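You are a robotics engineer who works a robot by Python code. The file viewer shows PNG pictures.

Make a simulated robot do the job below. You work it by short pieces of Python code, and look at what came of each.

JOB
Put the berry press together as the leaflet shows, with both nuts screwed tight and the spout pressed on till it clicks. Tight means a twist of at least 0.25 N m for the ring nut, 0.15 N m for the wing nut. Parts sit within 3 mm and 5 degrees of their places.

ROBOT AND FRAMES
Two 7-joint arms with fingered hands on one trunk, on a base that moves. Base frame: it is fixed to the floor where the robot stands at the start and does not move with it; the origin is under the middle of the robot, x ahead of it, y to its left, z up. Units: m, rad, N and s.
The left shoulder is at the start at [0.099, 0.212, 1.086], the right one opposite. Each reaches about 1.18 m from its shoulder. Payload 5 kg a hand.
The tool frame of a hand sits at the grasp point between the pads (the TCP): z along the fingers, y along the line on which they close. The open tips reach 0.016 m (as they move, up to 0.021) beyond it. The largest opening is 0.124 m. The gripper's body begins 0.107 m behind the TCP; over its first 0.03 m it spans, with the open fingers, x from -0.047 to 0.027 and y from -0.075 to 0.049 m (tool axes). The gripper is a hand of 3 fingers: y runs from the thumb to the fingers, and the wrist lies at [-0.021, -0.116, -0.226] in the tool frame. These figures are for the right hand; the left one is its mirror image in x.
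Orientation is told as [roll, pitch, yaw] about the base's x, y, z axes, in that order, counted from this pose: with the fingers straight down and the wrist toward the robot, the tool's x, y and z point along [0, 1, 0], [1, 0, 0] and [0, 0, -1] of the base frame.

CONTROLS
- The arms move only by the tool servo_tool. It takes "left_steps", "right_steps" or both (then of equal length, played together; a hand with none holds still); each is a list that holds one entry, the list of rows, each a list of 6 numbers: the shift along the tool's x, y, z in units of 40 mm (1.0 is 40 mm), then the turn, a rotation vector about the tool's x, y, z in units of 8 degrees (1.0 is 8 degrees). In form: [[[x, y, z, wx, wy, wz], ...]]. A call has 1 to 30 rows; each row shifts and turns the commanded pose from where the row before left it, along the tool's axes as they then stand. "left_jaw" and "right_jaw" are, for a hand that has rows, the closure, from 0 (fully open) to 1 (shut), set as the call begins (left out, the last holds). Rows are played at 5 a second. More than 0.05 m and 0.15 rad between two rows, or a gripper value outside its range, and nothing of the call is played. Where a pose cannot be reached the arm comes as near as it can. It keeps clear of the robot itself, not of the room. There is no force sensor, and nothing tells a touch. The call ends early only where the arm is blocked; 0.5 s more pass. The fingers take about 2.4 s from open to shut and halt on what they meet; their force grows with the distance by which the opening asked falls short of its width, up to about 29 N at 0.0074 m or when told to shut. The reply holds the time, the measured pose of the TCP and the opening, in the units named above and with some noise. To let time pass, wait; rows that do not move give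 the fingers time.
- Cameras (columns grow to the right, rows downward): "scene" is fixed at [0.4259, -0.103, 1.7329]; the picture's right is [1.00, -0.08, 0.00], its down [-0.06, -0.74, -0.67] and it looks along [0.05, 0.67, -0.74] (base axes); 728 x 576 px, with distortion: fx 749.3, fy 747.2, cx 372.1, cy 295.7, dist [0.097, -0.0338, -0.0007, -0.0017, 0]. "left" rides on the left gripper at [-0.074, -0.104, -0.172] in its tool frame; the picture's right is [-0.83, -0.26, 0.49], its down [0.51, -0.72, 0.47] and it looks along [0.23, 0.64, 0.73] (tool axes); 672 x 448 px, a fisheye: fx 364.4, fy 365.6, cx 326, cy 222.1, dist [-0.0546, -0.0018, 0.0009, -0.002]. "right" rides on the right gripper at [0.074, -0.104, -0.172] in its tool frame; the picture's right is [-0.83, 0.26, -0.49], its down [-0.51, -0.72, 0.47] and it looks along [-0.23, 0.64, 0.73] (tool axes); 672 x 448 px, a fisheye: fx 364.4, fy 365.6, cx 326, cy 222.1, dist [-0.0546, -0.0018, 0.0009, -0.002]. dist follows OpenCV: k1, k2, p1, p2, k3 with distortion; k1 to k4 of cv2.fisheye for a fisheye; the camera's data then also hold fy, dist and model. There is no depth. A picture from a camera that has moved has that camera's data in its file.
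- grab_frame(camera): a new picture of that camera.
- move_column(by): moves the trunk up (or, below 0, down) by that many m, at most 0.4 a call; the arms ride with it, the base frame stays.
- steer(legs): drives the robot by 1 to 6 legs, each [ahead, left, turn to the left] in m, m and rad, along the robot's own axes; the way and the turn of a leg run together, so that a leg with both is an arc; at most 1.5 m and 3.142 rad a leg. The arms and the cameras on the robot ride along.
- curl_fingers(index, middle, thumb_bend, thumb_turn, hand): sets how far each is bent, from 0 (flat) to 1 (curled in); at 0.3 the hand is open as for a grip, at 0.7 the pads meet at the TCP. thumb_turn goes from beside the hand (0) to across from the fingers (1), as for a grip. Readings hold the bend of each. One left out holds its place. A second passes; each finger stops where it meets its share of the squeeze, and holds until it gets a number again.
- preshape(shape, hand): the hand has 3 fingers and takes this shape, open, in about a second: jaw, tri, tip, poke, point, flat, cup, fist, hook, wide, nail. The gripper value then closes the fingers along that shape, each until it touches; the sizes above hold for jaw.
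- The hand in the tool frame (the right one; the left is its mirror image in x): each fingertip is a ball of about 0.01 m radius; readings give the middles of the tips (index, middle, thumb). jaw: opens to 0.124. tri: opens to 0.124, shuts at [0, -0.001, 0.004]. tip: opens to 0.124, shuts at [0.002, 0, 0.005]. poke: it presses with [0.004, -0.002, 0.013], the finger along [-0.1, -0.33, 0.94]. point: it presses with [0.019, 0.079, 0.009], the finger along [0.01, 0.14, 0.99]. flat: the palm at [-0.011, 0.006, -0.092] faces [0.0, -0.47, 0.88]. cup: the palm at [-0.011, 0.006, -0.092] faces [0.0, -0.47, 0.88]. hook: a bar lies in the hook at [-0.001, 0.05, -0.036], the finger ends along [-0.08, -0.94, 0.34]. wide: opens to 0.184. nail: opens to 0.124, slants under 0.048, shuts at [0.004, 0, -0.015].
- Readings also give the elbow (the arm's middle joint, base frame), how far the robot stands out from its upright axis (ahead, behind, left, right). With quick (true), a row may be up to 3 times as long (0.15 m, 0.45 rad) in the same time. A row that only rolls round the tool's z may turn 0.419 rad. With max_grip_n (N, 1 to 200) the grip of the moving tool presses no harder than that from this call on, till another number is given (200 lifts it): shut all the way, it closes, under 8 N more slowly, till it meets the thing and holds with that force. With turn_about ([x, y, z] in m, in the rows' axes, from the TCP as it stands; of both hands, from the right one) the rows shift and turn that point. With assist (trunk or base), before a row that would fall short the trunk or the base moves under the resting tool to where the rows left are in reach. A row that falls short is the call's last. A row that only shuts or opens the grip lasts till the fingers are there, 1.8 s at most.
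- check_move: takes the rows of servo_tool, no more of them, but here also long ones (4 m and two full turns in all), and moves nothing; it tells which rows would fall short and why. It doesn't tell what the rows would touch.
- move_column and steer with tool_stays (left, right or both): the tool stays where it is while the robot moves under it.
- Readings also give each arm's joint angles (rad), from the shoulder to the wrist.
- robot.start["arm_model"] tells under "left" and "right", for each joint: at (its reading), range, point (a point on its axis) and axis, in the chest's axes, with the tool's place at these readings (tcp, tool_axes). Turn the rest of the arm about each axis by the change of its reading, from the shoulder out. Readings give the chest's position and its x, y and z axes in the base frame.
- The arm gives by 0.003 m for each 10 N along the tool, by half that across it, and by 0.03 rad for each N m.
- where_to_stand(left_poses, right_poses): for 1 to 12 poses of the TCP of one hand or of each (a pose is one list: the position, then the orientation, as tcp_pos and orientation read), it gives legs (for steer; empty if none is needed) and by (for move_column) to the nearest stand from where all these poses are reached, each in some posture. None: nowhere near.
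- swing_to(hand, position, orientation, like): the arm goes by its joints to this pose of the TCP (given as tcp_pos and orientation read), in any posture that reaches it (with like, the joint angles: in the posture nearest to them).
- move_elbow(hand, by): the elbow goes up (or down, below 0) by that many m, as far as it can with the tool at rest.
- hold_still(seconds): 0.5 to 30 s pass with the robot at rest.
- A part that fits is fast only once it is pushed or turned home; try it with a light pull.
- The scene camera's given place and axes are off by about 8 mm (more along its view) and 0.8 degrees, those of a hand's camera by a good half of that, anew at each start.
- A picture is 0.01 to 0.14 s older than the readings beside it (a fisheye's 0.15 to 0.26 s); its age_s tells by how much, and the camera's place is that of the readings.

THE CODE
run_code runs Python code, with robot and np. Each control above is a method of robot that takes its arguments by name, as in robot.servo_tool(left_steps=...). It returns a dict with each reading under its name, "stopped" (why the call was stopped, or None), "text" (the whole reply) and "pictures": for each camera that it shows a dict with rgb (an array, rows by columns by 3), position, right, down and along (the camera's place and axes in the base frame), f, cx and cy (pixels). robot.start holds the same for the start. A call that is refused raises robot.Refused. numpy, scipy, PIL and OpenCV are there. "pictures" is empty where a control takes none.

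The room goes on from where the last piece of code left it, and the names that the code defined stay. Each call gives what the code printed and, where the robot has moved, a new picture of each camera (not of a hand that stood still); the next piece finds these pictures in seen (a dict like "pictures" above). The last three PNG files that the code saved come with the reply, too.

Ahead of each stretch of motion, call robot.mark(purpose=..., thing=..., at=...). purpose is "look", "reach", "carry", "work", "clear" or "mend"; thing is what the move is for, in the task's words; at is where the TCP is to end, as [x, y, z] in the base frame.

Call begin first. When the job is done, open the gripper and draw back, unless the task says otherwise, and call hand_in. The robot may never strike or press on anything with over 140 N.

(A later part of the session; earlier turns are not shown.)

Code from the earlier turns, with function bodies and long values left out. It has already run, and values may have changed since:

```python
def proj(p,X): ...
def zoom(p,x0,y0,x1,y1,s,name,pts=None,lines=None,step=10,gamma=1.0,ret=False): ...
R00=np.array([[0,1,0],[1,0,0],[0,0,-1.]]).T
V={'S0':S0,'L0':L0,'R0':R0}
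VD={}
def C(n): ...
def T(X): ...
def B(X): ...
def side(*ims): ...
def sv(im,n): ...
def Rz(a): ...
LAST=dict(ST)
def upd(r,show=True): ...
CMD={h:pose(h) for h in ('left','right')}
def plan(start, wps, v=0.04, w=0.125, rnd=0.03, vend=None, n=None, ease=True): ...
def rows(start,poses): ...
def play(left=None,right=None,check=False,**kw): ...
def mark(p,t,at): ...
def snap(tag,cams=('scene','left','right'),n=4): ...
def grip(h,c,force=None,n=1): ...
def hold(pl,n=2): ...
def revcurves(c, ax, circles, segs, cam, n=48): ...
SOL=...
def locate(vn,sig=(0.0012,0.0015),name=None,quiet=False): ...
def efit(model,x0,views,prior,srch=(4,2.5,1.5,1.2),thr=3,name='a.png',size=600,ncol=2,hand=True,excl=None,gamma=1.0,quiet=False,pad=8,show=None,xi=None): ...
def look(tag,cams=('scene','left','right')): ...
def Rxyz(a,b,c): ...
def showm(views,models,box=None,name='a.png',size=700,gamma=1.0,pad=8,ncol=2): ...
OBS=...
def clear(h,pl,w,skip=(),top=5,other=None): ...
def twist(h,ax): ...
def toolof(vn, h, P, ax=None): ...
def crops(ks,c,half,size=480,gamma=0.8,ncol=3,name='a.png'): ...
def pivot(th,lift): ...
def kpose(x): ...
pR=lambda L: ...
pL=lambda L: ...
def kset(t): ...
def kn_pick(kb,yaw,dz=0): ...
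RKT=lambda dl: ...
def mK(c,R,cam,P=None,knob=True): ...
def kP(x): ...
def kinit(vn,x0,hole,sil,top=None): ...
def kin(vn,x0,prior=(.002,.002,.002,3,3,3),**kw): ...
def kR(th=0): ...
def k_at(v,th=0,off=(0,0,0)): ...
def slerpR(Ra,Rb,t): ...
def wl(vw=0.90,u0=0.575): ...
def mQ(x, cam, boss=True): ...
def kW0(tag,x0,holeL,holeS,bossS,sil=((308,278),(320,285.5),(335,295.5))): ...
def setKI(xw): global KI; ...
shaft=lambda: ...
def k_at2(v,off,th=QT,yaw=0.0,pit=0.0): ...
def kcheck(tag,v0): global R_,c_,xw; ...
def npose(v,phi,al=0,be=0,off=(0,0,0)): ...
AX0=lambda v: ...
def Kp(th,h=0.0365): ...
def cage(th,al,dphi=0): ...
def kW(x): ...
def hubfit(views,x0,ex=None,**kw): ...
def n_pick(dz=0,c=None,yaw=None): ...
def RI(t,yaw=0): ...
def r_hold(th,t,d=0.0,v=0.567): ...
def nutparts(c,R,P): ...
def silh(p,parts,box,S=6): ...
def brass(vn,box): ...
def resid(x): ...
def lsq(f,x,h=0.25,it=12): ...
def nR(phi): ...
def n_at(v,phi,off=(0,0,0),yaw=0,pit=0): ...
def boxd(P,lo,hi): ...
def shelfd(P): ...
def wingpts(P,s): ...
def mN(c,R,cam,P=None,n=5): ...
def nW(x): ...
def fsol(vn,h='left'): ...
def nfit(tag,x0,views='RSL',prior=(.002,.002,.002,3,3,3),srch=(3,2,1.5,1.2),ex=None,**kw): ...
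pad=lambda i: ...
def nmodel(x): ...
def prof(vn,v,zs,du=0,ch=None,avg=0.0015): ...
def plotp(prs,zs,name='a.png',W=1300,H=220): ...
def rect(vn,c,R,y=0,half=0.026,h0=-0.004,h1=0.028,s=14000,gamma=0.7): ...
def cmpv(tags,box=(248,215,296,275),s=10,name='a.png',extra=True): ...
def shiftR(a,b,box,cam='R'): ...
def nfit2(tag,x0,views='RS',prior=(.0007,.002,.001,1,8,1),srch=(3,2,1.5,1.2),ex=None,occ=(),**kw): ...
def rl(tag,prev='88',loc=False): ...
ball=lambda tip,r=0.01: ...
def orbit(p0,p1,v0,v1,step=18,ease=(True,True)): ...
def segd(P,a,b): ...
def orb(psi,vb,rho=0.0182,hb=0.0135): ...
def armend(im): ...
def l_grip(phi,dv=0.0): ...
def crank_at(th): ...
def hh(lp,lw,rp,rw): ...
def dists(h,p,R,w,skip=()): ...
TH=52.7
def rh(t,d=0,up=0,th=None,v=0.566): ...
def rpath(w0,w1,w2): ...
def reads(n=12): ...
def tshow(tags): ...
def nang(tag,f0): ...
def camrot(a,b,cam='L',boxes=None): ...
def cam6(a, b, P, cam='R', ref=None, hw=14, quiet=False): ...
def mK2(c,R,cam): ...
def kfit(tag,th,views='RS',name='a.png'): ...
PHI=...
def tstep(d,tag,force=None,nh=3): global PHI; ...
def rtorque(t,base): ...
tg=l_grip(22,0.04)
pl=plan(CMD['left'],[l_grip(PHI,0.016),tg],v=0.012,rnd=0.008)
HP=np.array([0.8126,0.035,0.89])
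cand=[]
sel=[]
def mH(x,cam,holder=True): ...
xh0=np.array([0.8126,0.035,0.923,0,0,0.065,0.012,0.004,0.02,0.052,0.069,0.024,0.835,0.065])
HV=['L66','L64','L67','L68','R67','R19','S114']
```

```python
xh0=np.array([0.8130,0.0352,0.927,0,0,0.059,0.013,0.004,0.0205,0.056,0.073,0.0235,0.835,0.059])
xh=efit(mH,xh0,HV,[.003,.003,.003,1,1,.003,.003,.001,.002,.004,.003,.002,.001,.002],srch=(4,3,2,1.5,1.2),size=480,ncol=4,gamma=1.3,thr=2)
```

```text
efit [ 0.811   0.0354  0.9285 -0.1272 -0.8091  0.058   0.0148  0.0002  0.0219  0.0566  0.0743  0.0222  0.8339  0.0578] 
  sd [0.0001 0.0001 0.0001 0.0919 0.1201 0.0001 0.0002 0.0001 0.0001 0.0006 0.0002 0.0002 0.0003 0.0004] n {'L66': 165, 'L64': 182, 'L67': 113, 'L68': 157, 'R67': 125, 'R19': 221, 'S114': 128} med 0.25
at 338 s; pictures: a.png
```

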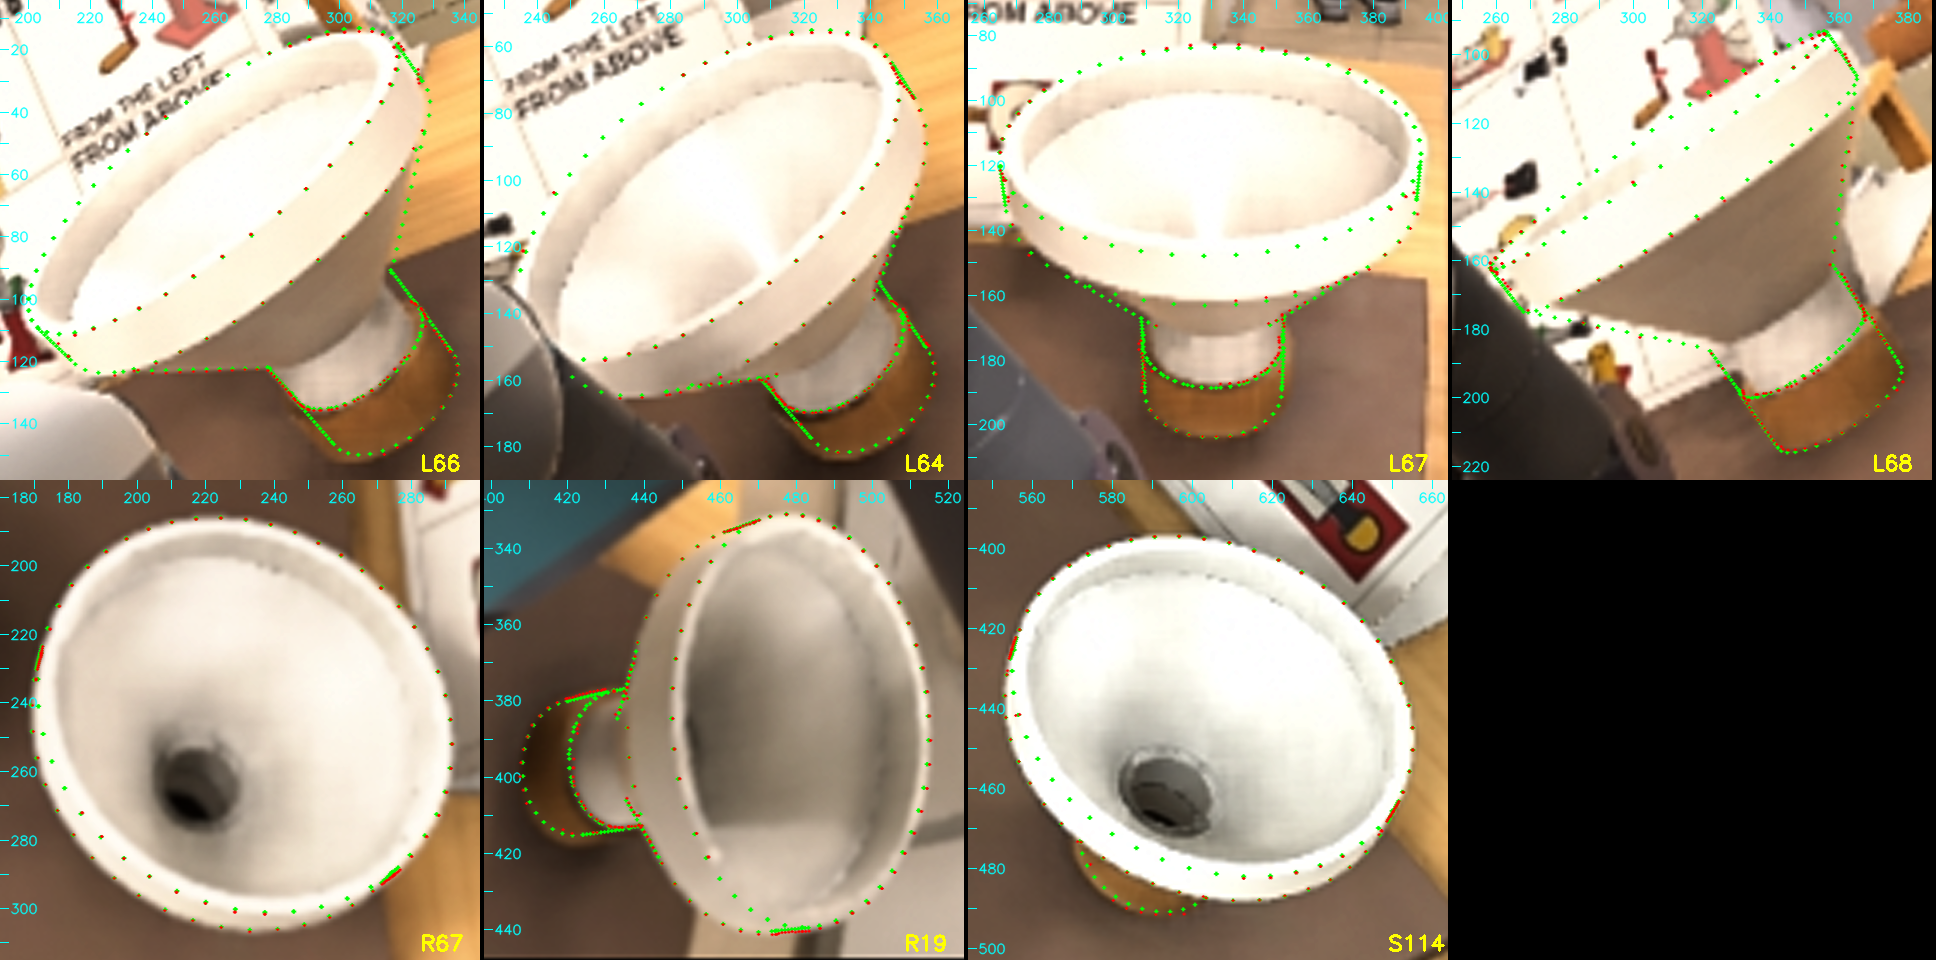

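```python
for th,t in ((54,19),(62,24),(70,29),(75,32),(80,34)):
    crank_at(th); p=rh(t,th=th); print(th,t,dists('right',*p,0.025,('crank',)),'| open',dists('right',*p,0.04,('crank',)),'| hands',hh(CMD['left'],0.034,p,0.025),hh(CMD['left'],0.034,p,0.042))
crank_at(90)
HC0=xh[:3].copy(); GH=np.array([-0.0018,0,-0.0035])
def h_at(c,yaw): R=Rz(yaw)@R00; return (np.array(c)-R@GH,R)
OBS['hopper']=(HC0,np.array([0,0,1.]),[(-0.094,0.023),(-0.057,0.022),(-0.015,0.058),(0,0.058)])
for yaw in (-30,0,20,40,60,80):
    print(yaw,'pick',dists('right',*h_at(HC0,yaw),0.17,('hopper',)),'\n    place',dists('right',*h_at([0.796,0.467,1.094],yaw),0.116),'| high',dists('right',*h_at([0.796,0.467,1.125],yaw),0.116)[-18:],hh(CMD['left'],0.034,h_at([0.796,0.467,1.094],yaw),0.17))
```

```text
54 19 table/middle 13 block3/middle 15 carm/index 22 | m 0.23 e 0.0000 | open table/middle 10 block3/middle 14 block1/index 24 | m 0.23 e 0.0000 | hands thumb-thumb 25 thumb-thumb 21
62 24 table/middle 12 carm/index 22 block3/middle 22 | m 0.22 e 0.0000 | open table/middle 9 block3/middle 21 carm/thumb 24 | m 0.22 e 0.0000 | hands thumb-thumb 14 thumb-thumb 12
70 29 table/middle 12 carm/index 22 plate/index 24 | m 0.21 e 0.0000 | open table/middle 10 plate/index 20 carm/thumb 23 | m 0.21 e 0.0000 | hands thumb-thumb 4 thumb-thumb 1
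75 32 table/middle 14 plate/index 21 carm/index 22 | m 0.20 e 0.0000 | open table/middle 11 plate/index 18 stud/thumb 20 | m 0.20 e 0.0000 | hands thumb-thumb 1 thumb-thumb -2
80 34 table/middle 14 stud/thumb 16 plate/index 19 | m 0.19 e 0.0000 | open table/middle 12 stud/thumb 14 plate/index 16 | m 0.19 e 0.0000 | hands thumb-thumb -3 thumb-thumb -5
-30 pick table/index 75 spoutp/cam 158 cup/thumb 172 | m 0.00 e 0.5823 
    place neck/thumb 71 ring/middle 87 hous/middle 90 | m 0.00 e 0.4702 | high  | m 0.00 e 0.4811 thumb-thumb 116
0 pick table/index 75 spoutp/cam 207 cup/index 213 | m 0.50 e 0.0000 
    place neck/thumb 71 ring/middle 96 hous/thumb 97 | m 0.16 e 0.0000 | high  | m 0.13 e 0.0000 thumb-thumb 149
20 pick table/index 75 cup/index 189 spoutp/index 217 | m 0.65 e 0.0000 
    place neck/thumb 71 ring/thumb 92 hous/index 94 | m 0.30 e 0.0000 | high  | m 0.27 e 0.0000 index-index 129
40 pick table/index 75 cup/index 159 spoutp/index 192 | m 0.72 e 0.0000 
    place neck/thumb 71 ring/thumb 87 hous/index 89 | m 0.36 e 0.0000 | high  | m 0.35 e 0.0000 index-index 112
60 pick table/index 75 cup/index 132 spoutp/index 168 | m 0.69 e 0.0000 
    place neck/thumb 71 ring/thumb 81 hous/thumb 85 | m 0.38 e 0.0000 | high  | m 0.37 e 0.0000 index-index 102
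80 pick table/index 75 cup/index 117 spoutp/index 156 | m 0.57 e 0.0000 
    place neck/thumb 71 ring/thumb 77 hous/thumb 82 | m 0.38 e 0.0000 | high  | m 0.37 e 0.0000 thumb-index 93
at 338 s; pictures: none, as the robot has not moved
```

```python
LOBS=(np.array([0.785,0.595,1.02]),l_grip(14)[1])
plL=plan(CMD['left'],[LOBS],v=0.016,w=0.05)
arc=[rh(t,th=th) for th,t in zip(np.linspace(TH,TH+24,7)[1:],np.linspace(19,32,7)[1:])]
plR=[CMD['right']]+plan(CMD['right'],arc,v=0.007,w=0.05,rnd=0)
print(len(plL),len(plR),[hh((plL+[LOBS]*9)[i],0.034,plR[i],0.025) for i in range(len(plR))],hh(LOBS,0.034,plR[-1],0.042))
clear('left',plL,0.034)
e0=plR[-1]; RHO=Rz(60)@R00; hov=h_at(HC0+[0,0,0.06],60)
w1=(e0[0]-e0[1][:,2]*0.035+[0,-0.002,0.004],e0[1]); w2=(np.array([0.70,0.53,0.985]),slerpR(e0[1],RHO,0.15)); w3=(np.array([0.69,0.36,1.04]),slerpR(e0[1],RHO,0.55)); w4=(np.array([0.78,0.11,1.03]),slerpR(e0[1],RHO,0.95))
plX=plan(e0,[w1,w2,w3,w4,hov],v=[0.015,0.025,0.04,0.045,0.025],w=0.14,rnd=0.025)
sL,sR=CMD['left'],CMD['right']; CMD['left']=LOBS; crank_at(90)
clear('right',plR+plX,0.042,top=7,skip=('crank','carm')); clear('right',plX,0.042,top=4); CMD['left']=sL
print(len(plX)); r=robot.check_move(right_steps=[rows(CMD['right'],(plR+plX)[1::2])]); print(r['text'])
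```

```text
5 8 ['thumb-thumb 28', 'thumb-thumb 31', 'thumb-thumb 37', 'thumb-thumb 44', 'thumb-thumb 44', 'thumb-thumb 40', 'thumb-thumb 36', 'thumb-flange 33'] thumb-flange 33
clear(5 rows): ['arm 29mm thumb@0', 'stud 32mm middle@1', 'wall 40mm wrist@4', 'crank 41mm middle@0', 'hub 42mm index@0'] joint margin 0.48 j 5
clear(32 rows): ['table 11mm middle@4', 'block3 14mm middle@0', 'plate 16mm index@7', 'stud 18mm thumb@7', 'hub 21mm thumb@7', 'block1 24mm index@0', 'block2 27mm middle@0'] joint margin 0.2 j 2
clear(24 rows): ['crank 8mm thumb@0', 'table 17mm middle@0', 'plate 21mm index@0', 'stud 21mm thumb@0'] joint margin 0.2 j 2
24
every row is in reach
right fingertips at the last pose, as now bent (base frame): [[0.726, 0.369, 0.979], [0.75, 0.366, 0.98], [0.729, 0.328, 0.981]]
at 338 s; pictures: scene
```

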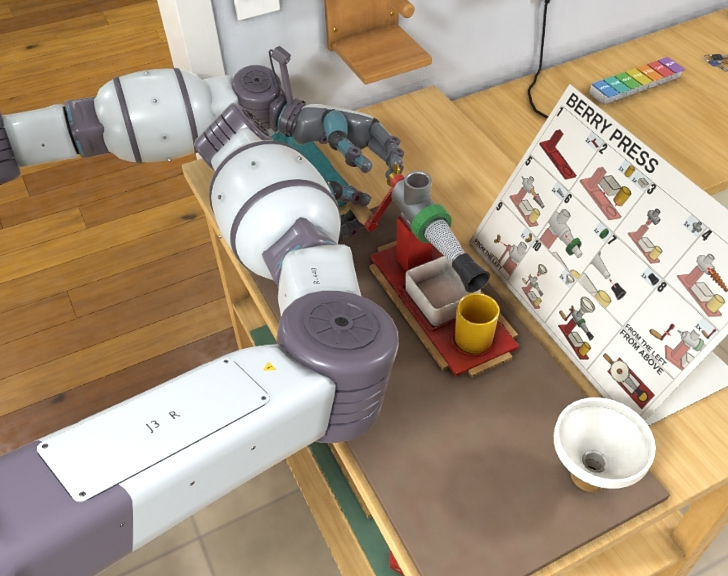

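```python
mark('work','crank',plR[-1][0])
play(left=plL,right=plR,max_grip_n=5)
print(LAST['right_fingertips'])
mark('clear','crank',plR[-1][0])
play(right=[CMD['right']],right_jaw=0.66)
look('115')
sv(side(zoom(V['R115'],150,200,400,448,3,0,ret=True,gamma=0.7),zoom(V['S115'],335,155,428,248,8,0,ret=True,gamma=0.8)),'b.png')
```

```text
left t= 340.2 p [0.7862 0.5935 1.0188] rpy [-89.9   14.09  -0.2 ] w 0.0337 q [ 0.92  0.98 -0.44  1.43  2.38 -0.83  0.38] elb [0.23 0.85 1.03]
   err mm [ 1.2 -1.5 -1.2] deg [0.1  0.09 0.28]
right t= 340.2 p [0.7771 0.5629 0.8914] rpy [ -0.29  57.93 179.89] w 0.0202 q [ 1.73 -0.2  -1.54  1.13  0.92 -1.45 -1.78] elb [0.51 0.16 1.13]
   err mm [ 0.4 -1.1  2.1] deg [0.15 0.07 0.14]
[[0.0089, 0.0189, 0.0052], [-0.0147, 0.0194, 0.0034], [-0.0013, -0.02, 0.0033]]
right t= 341.5 p [0.7774 0.5628 0.8916] rpy [  -0.17   57.93 -179.99] w 0.0417 q [ 1.73 -0.2  -1.54  1.13  0.92 -1.45 -1.78] elb [0.51 0.16 1.13]
   err mm [ 0.7 -1.2  2.3] deg [0.09 0.07 0.16]
L115 pts 22 edges 155 shift(table) mm [-2.6 -0.7  0.3] rot mrad [ 6.  -3.6 -0.5] med 0.33
R115 pts 0 edges 215 shift(table) mm [-0.2 -0.1  0.9] rot mrad [-2.1 -1.  -0.1] med 0.32
at 342 s; pictures: scene, right, left, b.png
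```

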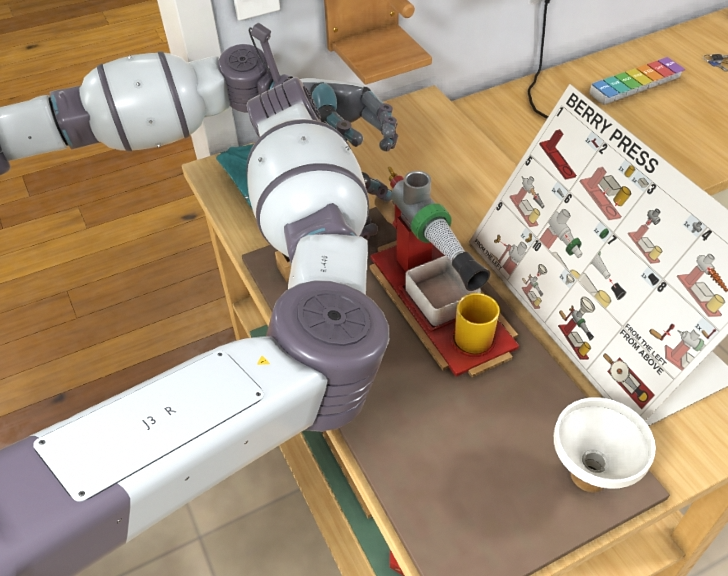

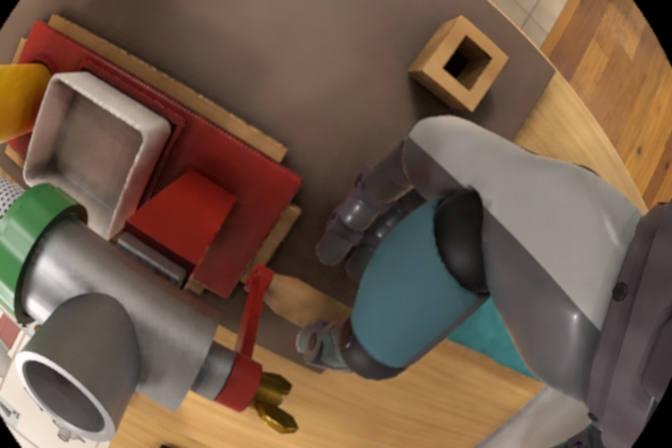

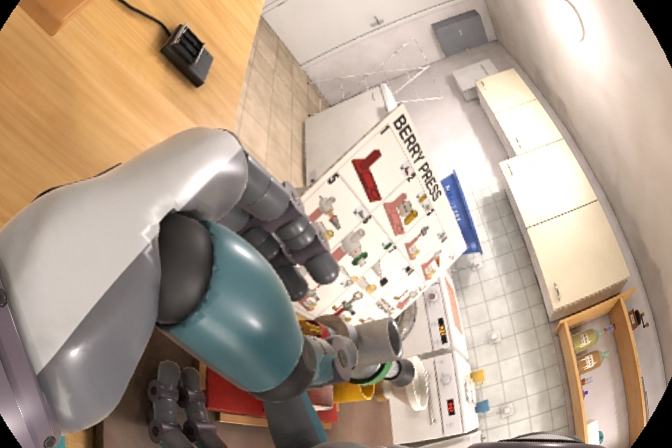

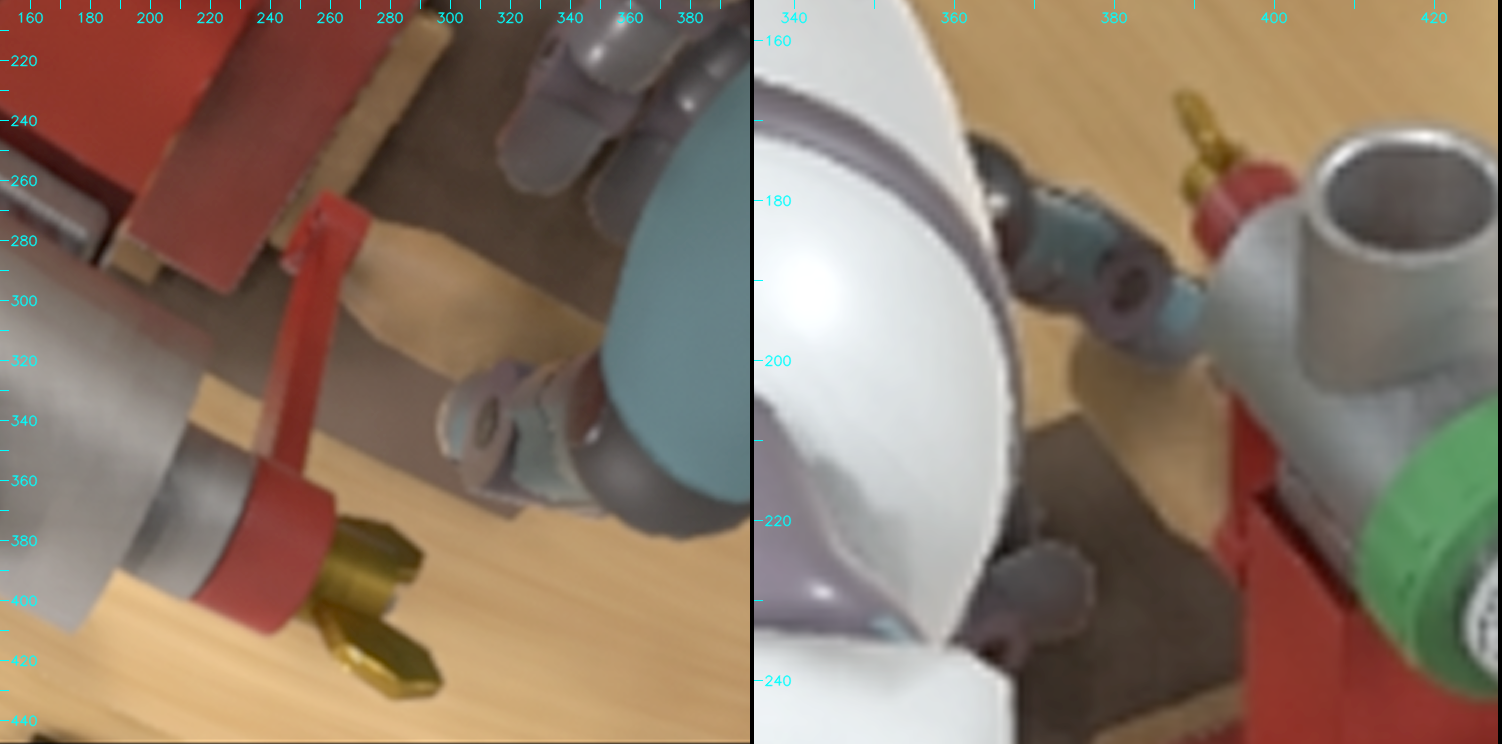

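```python
mark('reach','hopper',hov[0])
r=play(right=plX)
if not r['stopped']:
    r=upd(robot.preshape(shape='wide',hand='right')); print(LAST['right_fingertips'],LAST['right_gripper_width'])
look('116')
xh2=efit(mH,xh,['R116','S116'],[.003,.003,.001,0.5,0.5,0,0,0,0,0,0,0,0,0],srch=(4,3,2,1.5,1.2),size=600,gamma=1.2,thr=2)
print('in tool',toolof('R116','right',xh2[:3],[0,0,1.]), 'cmd',CMD['right'][1].T@(xh2[:3]-CMD['right'][0]))
```

```text
right t= 346.8 p [0.8085 0.0363 0.9856] rpy [ 0.23 -0.11 59.68] w 0.042 q [ 1.5   0.77 -0.88  1.53  1.48 -1.26 -0.48] elb [ 0.39 -0.28  1.11]
   err mm [-0.9 -0.1  0.6] deg [ 0.21  0.14 -0.32]
[[0.0094, 0.1002, -0.018], [-0.0163, 0.0975, -0.0142], [-0.0003, -0.1009, -0.017]] 0.1813
L116 pts 23 edges 168 shift(table) mm [-2.5 -2.4 -1. ] rot mrad [ 8.2 -2.5  0.1] med 0.46
R116 pts 25 edges 137 shift(table) mm [-0.2 -1.6  1.2] rot mrad [-1.6 -1.7 -1.4] med 0.33
efit [ 0.8111  0.0349  0.9289  0.2207 -1.0935  0.058   0.0148  0.0002  0.0219  0.0566  0.0743  0.0222  0.8339  0.0578] 
  sd [0.0003 0.0004 0.0007 0.418  0.3891] n {'R116': 64, 'S116': 69} med 0.28
in tool (array([-0.00255222,  0.00218061,  0.05794453]), array([ 0.00191598, -0.00052887, -0.99999802])) cmd [-0.00208918 -0.00037406  0.05612359]
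at 348 s; pictures: scene, right, a.png
```

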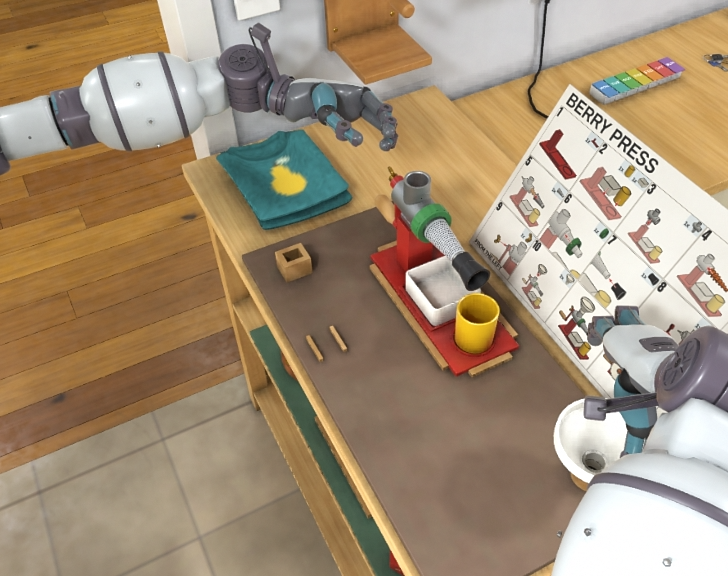

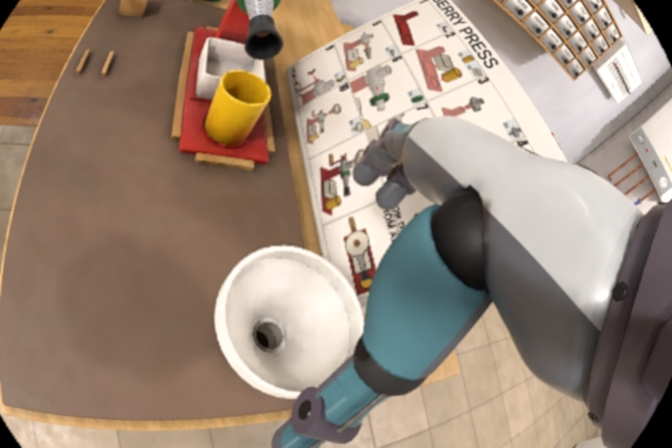

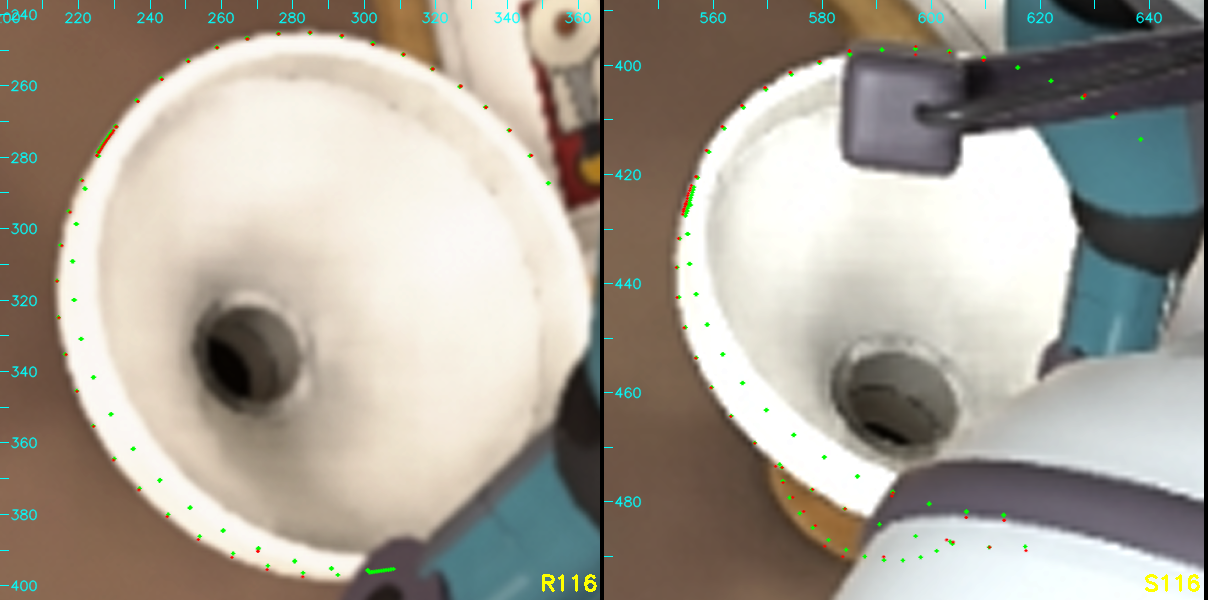

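```python
HC0=np.array([0.8113,0.0360,0.9285]); tg=h_at(HC0,60)
mark('reach','hopper',tg[0])
play(right=hold(plan(CMD['right'],[tg],v=0.012),2),right_jaw=0.27,max_grip_n=12)
print(LAST['right_fingertips'],LAST['right_bend'])
look('117')
tp=[CMD['right'][0]+CMD['right'][1]@np.array(t) for t in LAST['right_fingertips']]; print(np.round(tp,4))
xh2=efit(mH,xh,['R117','S117'],[.003,.003,.001,0.5,0.5,0,0,0,0,0,0,0,0,0],srch=(4,3,2,1.5,1.2),size=600,gamma=1.2,thr=2)
print('in tool',toolof('R117','right',xh2[:3],[0,0,1.]), 'cmd',CMD['right'][1].T@(xh2[:3]-CMD['right'][0]))
showm(['R117','S117','L117'],[ball(t,0.009) for t in tp]+[lambda cam:mH(xh2,cam)],name='b.png',size=640,gamma=1.0,pad=12,ncol=3)
```

```text
right t= 350.0 p [0.8107 0.0358 0.9245] rpy [ 0.11 -0.11 59.68] w 0.1348 q [ 1.43  0.76 -0.9   1.5   1.45 -1.19 -0.52] elb [ 0.38 -0.27  1.08]
   err mm [ 1.  -1.1 -0.5] deg [ 0.16  0.04 -0.32]
[[0.0074, 0.0758, 0.0012], [-0.0158, 0.0768, 0.002], [-0.0001, -0.0783, -0.0015]] [0.29, 0.28, 0.38, 0.97]
L117 pts 22 edges 169 shift(table) mm [-2.6 -3.3 -1.2] rot mrad [ 9.4 -2.6  0.5] med 0.48
R117 pts 18 edges 97 shift(table) mm [ 0.9 -1.4  0.6] rot mrad [ 1.6 -0.2 -5.4] med 0.44
[[ 0.8412  0.1062  0.9238]
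 [ 0.8618  0.0955  0.923 ]
 [ 0.7707 -0.031   0.9265]]
efit [ 0.8132  0.0345  0.9291 -0.1019 -0.5157  0.058   0.0148  0.0002  0.0219  0.0566  0.0743  0.0222  0.8339  0.0578] 
  sd [0.0002 0.0003 0.0006 0.3734 0.3779] n {'R117': 62, 'S117': 45} med 0.22
in tool (array([-0.00136221,  0.00055643, -0.00379747]), array([-0.00089759,  0.0019668 , -0.99999766])) cmd [-0.0042253  -0.00034932 -0.00410039]
at 350 s; pictures: scene, right, a.png, b.png
```

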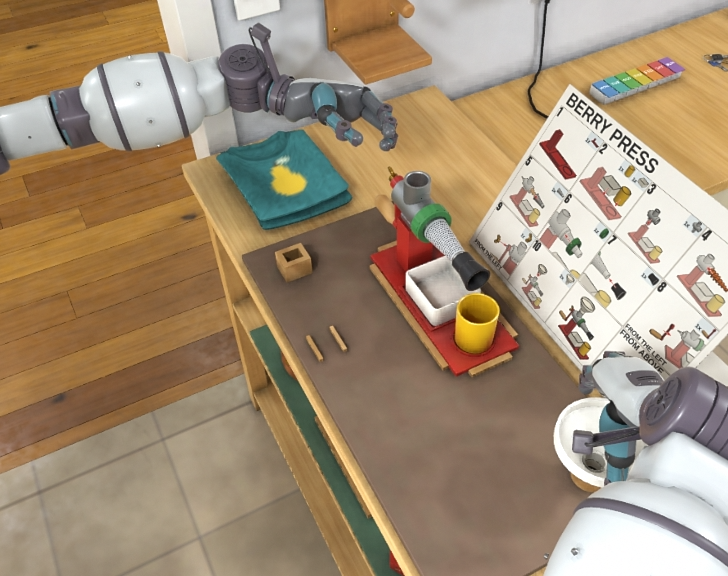

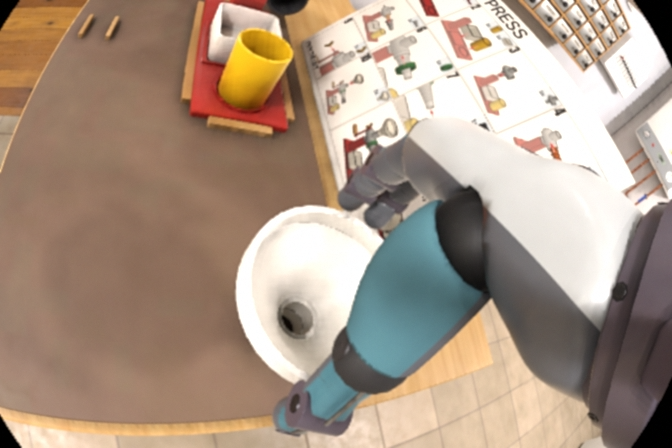

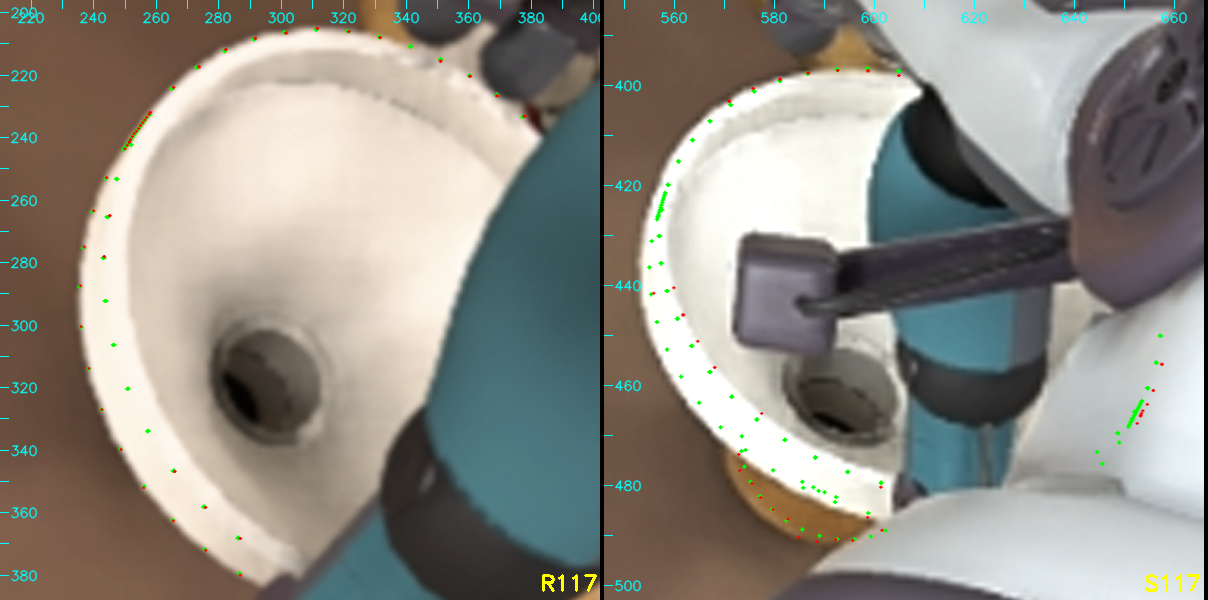

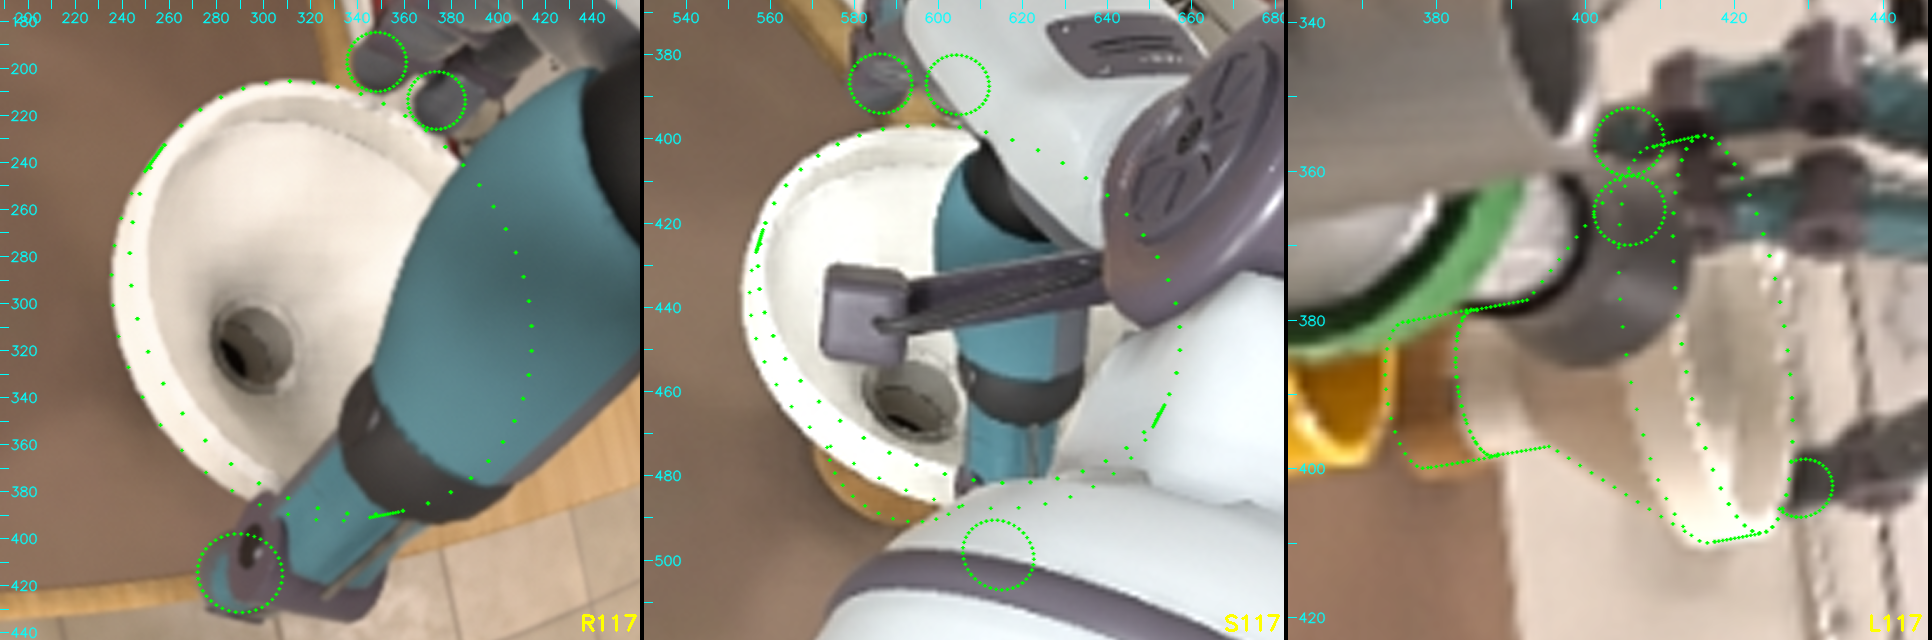

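```python
tg=h_at(HC0+[0.0003,-0.0003,-0.002],60)
mark('reach','hopper',tg[0])
play(right=[tg])
grip('right',1.0,10)
snap('118')
up=(tg[0]+[0,0,0.04],tg[1])
mark('carry','hopper',up[0])
play(right=hold(plan(CMD['right'],[up],v=0.008),2)); print(LAST['right_fingertips'])
look('119')
sv(side(*[zoom(V[k],220,180,440,440,3,0,ret=True,gamma=1.1) for k in ('R117','R118','R119')]),'a.png')
sv(side(zoom(V['L119'],360,335,470,425,7,0,ret=True,gamma=1.0),zoom(V['S119'],530,365,650,491,5,0,ret=True,gamma=1.0)),'b.png')
print(shiftR('118','119',(232,200,330,380)))
```

```text
right t= 350.4 p [0.8105 0.0361 0.9221] rpy [ 0.11 -0.11 59.68] w 0.1341 q [ 1.42  0.76 -0.9   1.49  1.45 -1.19 -0.53] elb [ 0.38 -0.28  1.08]
   err mm [ 0.5 -0.5 -0.9] deg [ 0.16  0.04 -0.32]
right t= 351.7 p [0.8105 0.0362 0.9222] rpy [ 0.11 -0.11 59.68] w 0.1115 q [ 1.42  0.76 -0.9   1.49  1.45 -1.19 -0.53] elb [ 0.38 -0.28  1.08]
   err mm [ 0.4 -0.4 -0.8] deg [ 0.16  0.04 -0.32]
   tips [[0.0068, 0.0674, 0.005], [-0.0162, 0.064, 0.0051], [0.0008, -0.0691, 0.0022]] bend [0.33, 0.35, 0.34, 0.97] fk err [-0.4 -0.9 -1.3]
right t= 353.7 p [0.8113 0.0343 0.9625] rpy [ 0.11 -0.11 59.68] w 0.114 q [ 1.48  0.77 -0.9   1.51  1.48 -1.23 -0.5 ] elb [ 0.39 -0.28  1.1 ]
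   err mm [ 1.3 -2.3 -0.5] deg [ 0.16  0.04 -0.32]
[[0.0068, 0.0674, 0.005], [-0.0162, 0.064, 0.0051], [0.0015, -0.0676, 0.0037]]
L119 pts 21 edges 172 shift(table) mm [-2.7 -3.8 -1.6] rot mrad [10.2 -2.2  0.7] med 0.48
R119 pts 21 edges 125 shift(table) mm [ 2.7 -0.4 -0.7] rot mrad [ 0.6  0.7 -4.6] med 0.42
[0.34 0.18 1.  ]
at 354 s; pictures: scene, right, a.png, b.png
```

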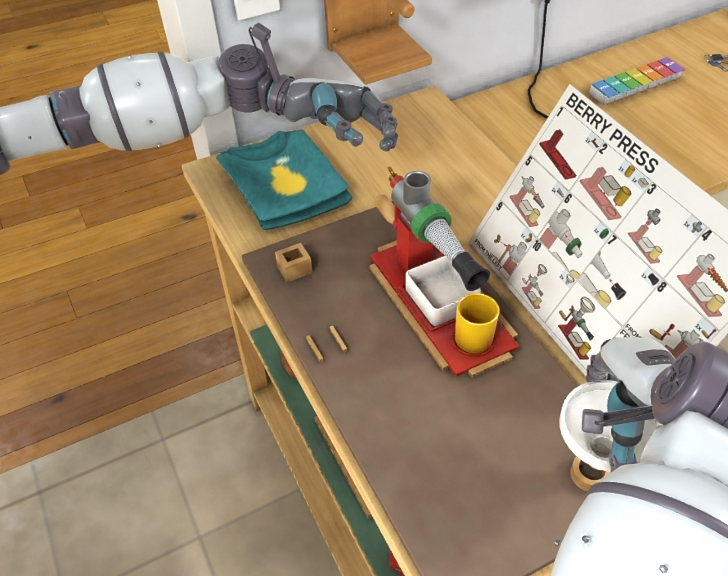

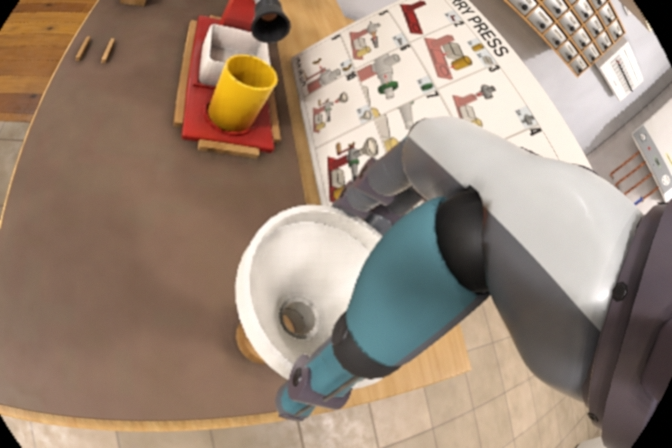

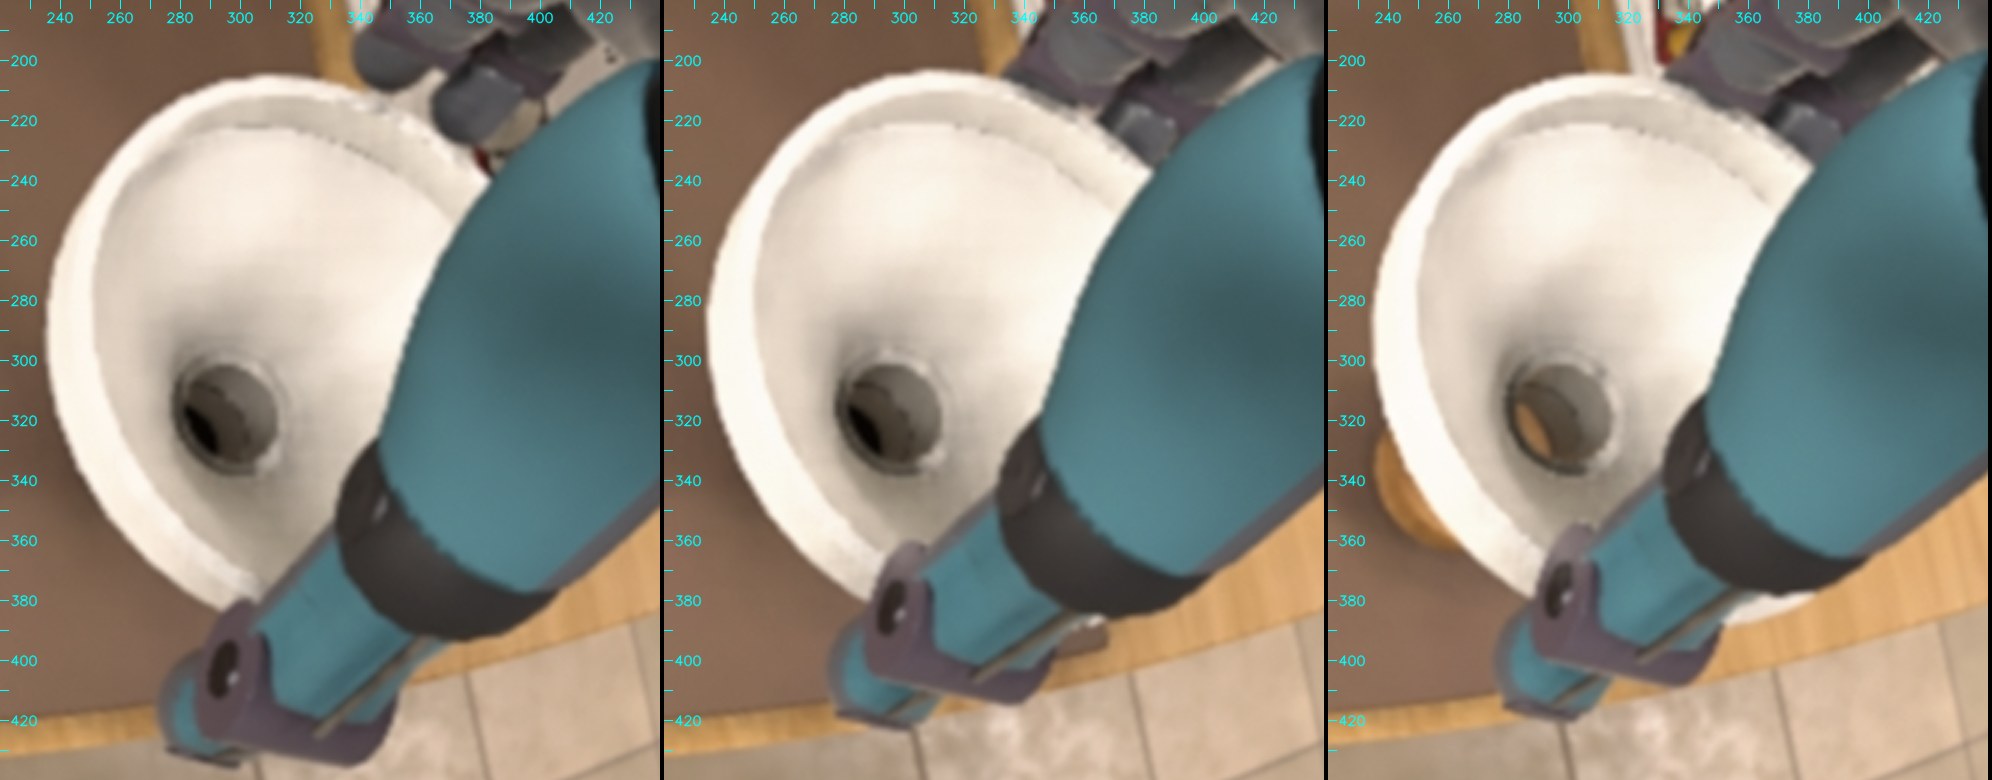

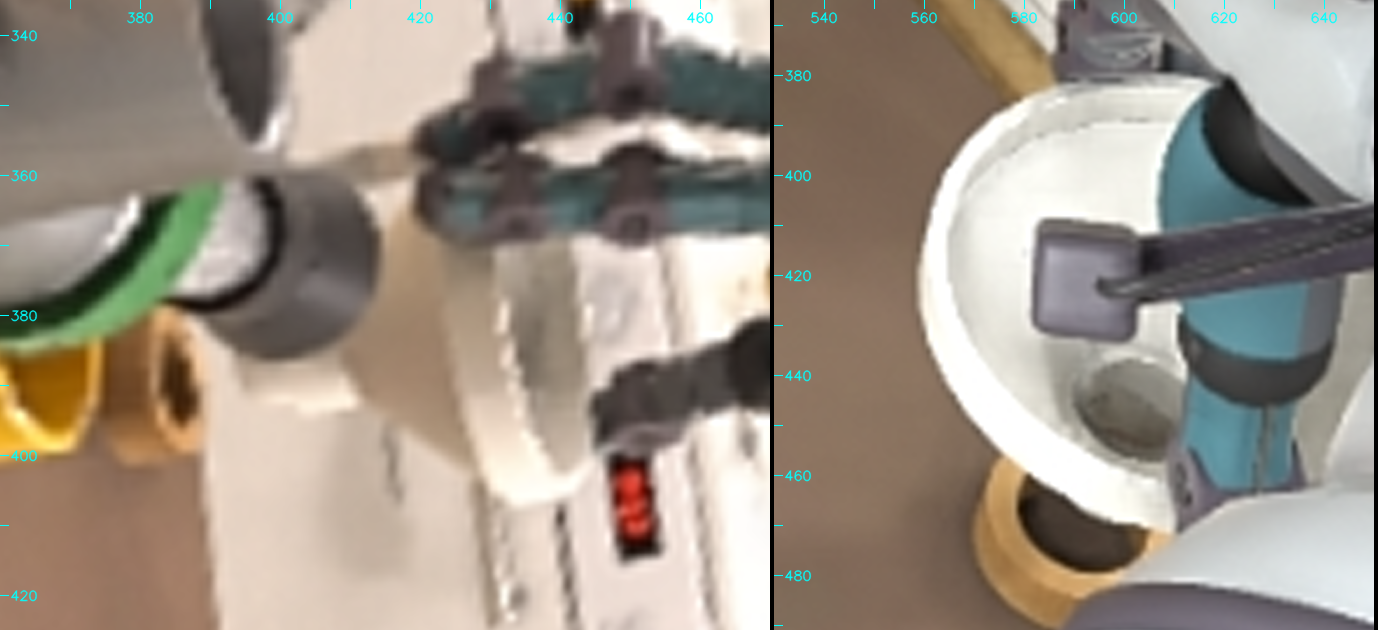

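```python
print(SOL['neck'],SOL['hous'])
def mI(x,cam):
    ax=Rxyz(x[3],x[4],0)@np.array([0,0,1.]); c=np.array(x[:3]); ro,ri=x[5:7]
    return revcurves(c,ax,[(0,ro),(0,ri)],[(-0.024,ro,-0.001,ro+1e-6)],cam,n=48),[(c,ax,[(-0.05,ro),(0,ro)])]
xi0=np.array([0.7965,0.467,1.020,0,0,0.0197,0.016])
xi=efit(mI,xi0,['S119','L119','R115','R114'],[.003,.003,.002,1.5,1.5,.001,.001],size=480,ncol=4,gamma=0.9)
xi=efit(mI,xi,['S119','L119'],[.002,.002,.0005,1.5,1.5,0,0],size=480,ncol=4,gamma=0.9,name='b.png')
```

```text
(array([0.79472613, 0.46728991, 0.972     ]), array([0., 0., 1.]), [(0, 0.02), (0.0475, 0.02)]) (array([0.79472613, 0.419     , 0.972     ]), array([0., 1., 0.]), [(0, 0.0245), (0.085, 0.0245), (0.0851, 0.012), (0.094, 0.012)])
efit [0.7954 0.4673 1.0201 0.2968 1.1997 0.0199 0.016 ] 
  sd [0.0001 0.0001 0.0001 0.2227 0.2247 0.0001 0.0001] n {'S119': 116, 'L119': 100, 'R115': 94, 'R114': 107} med 0.3
efit [0.7955 0.4673 1.0199 0.923  1.1315 0.0199 0.016 ] 
  sd [0.0002 0.0003 0.0001 0.5598 0.5713] n {'S119': 115, 'L119': 97} med 0.25
at 354 s; pictures: a.png, b.png
```

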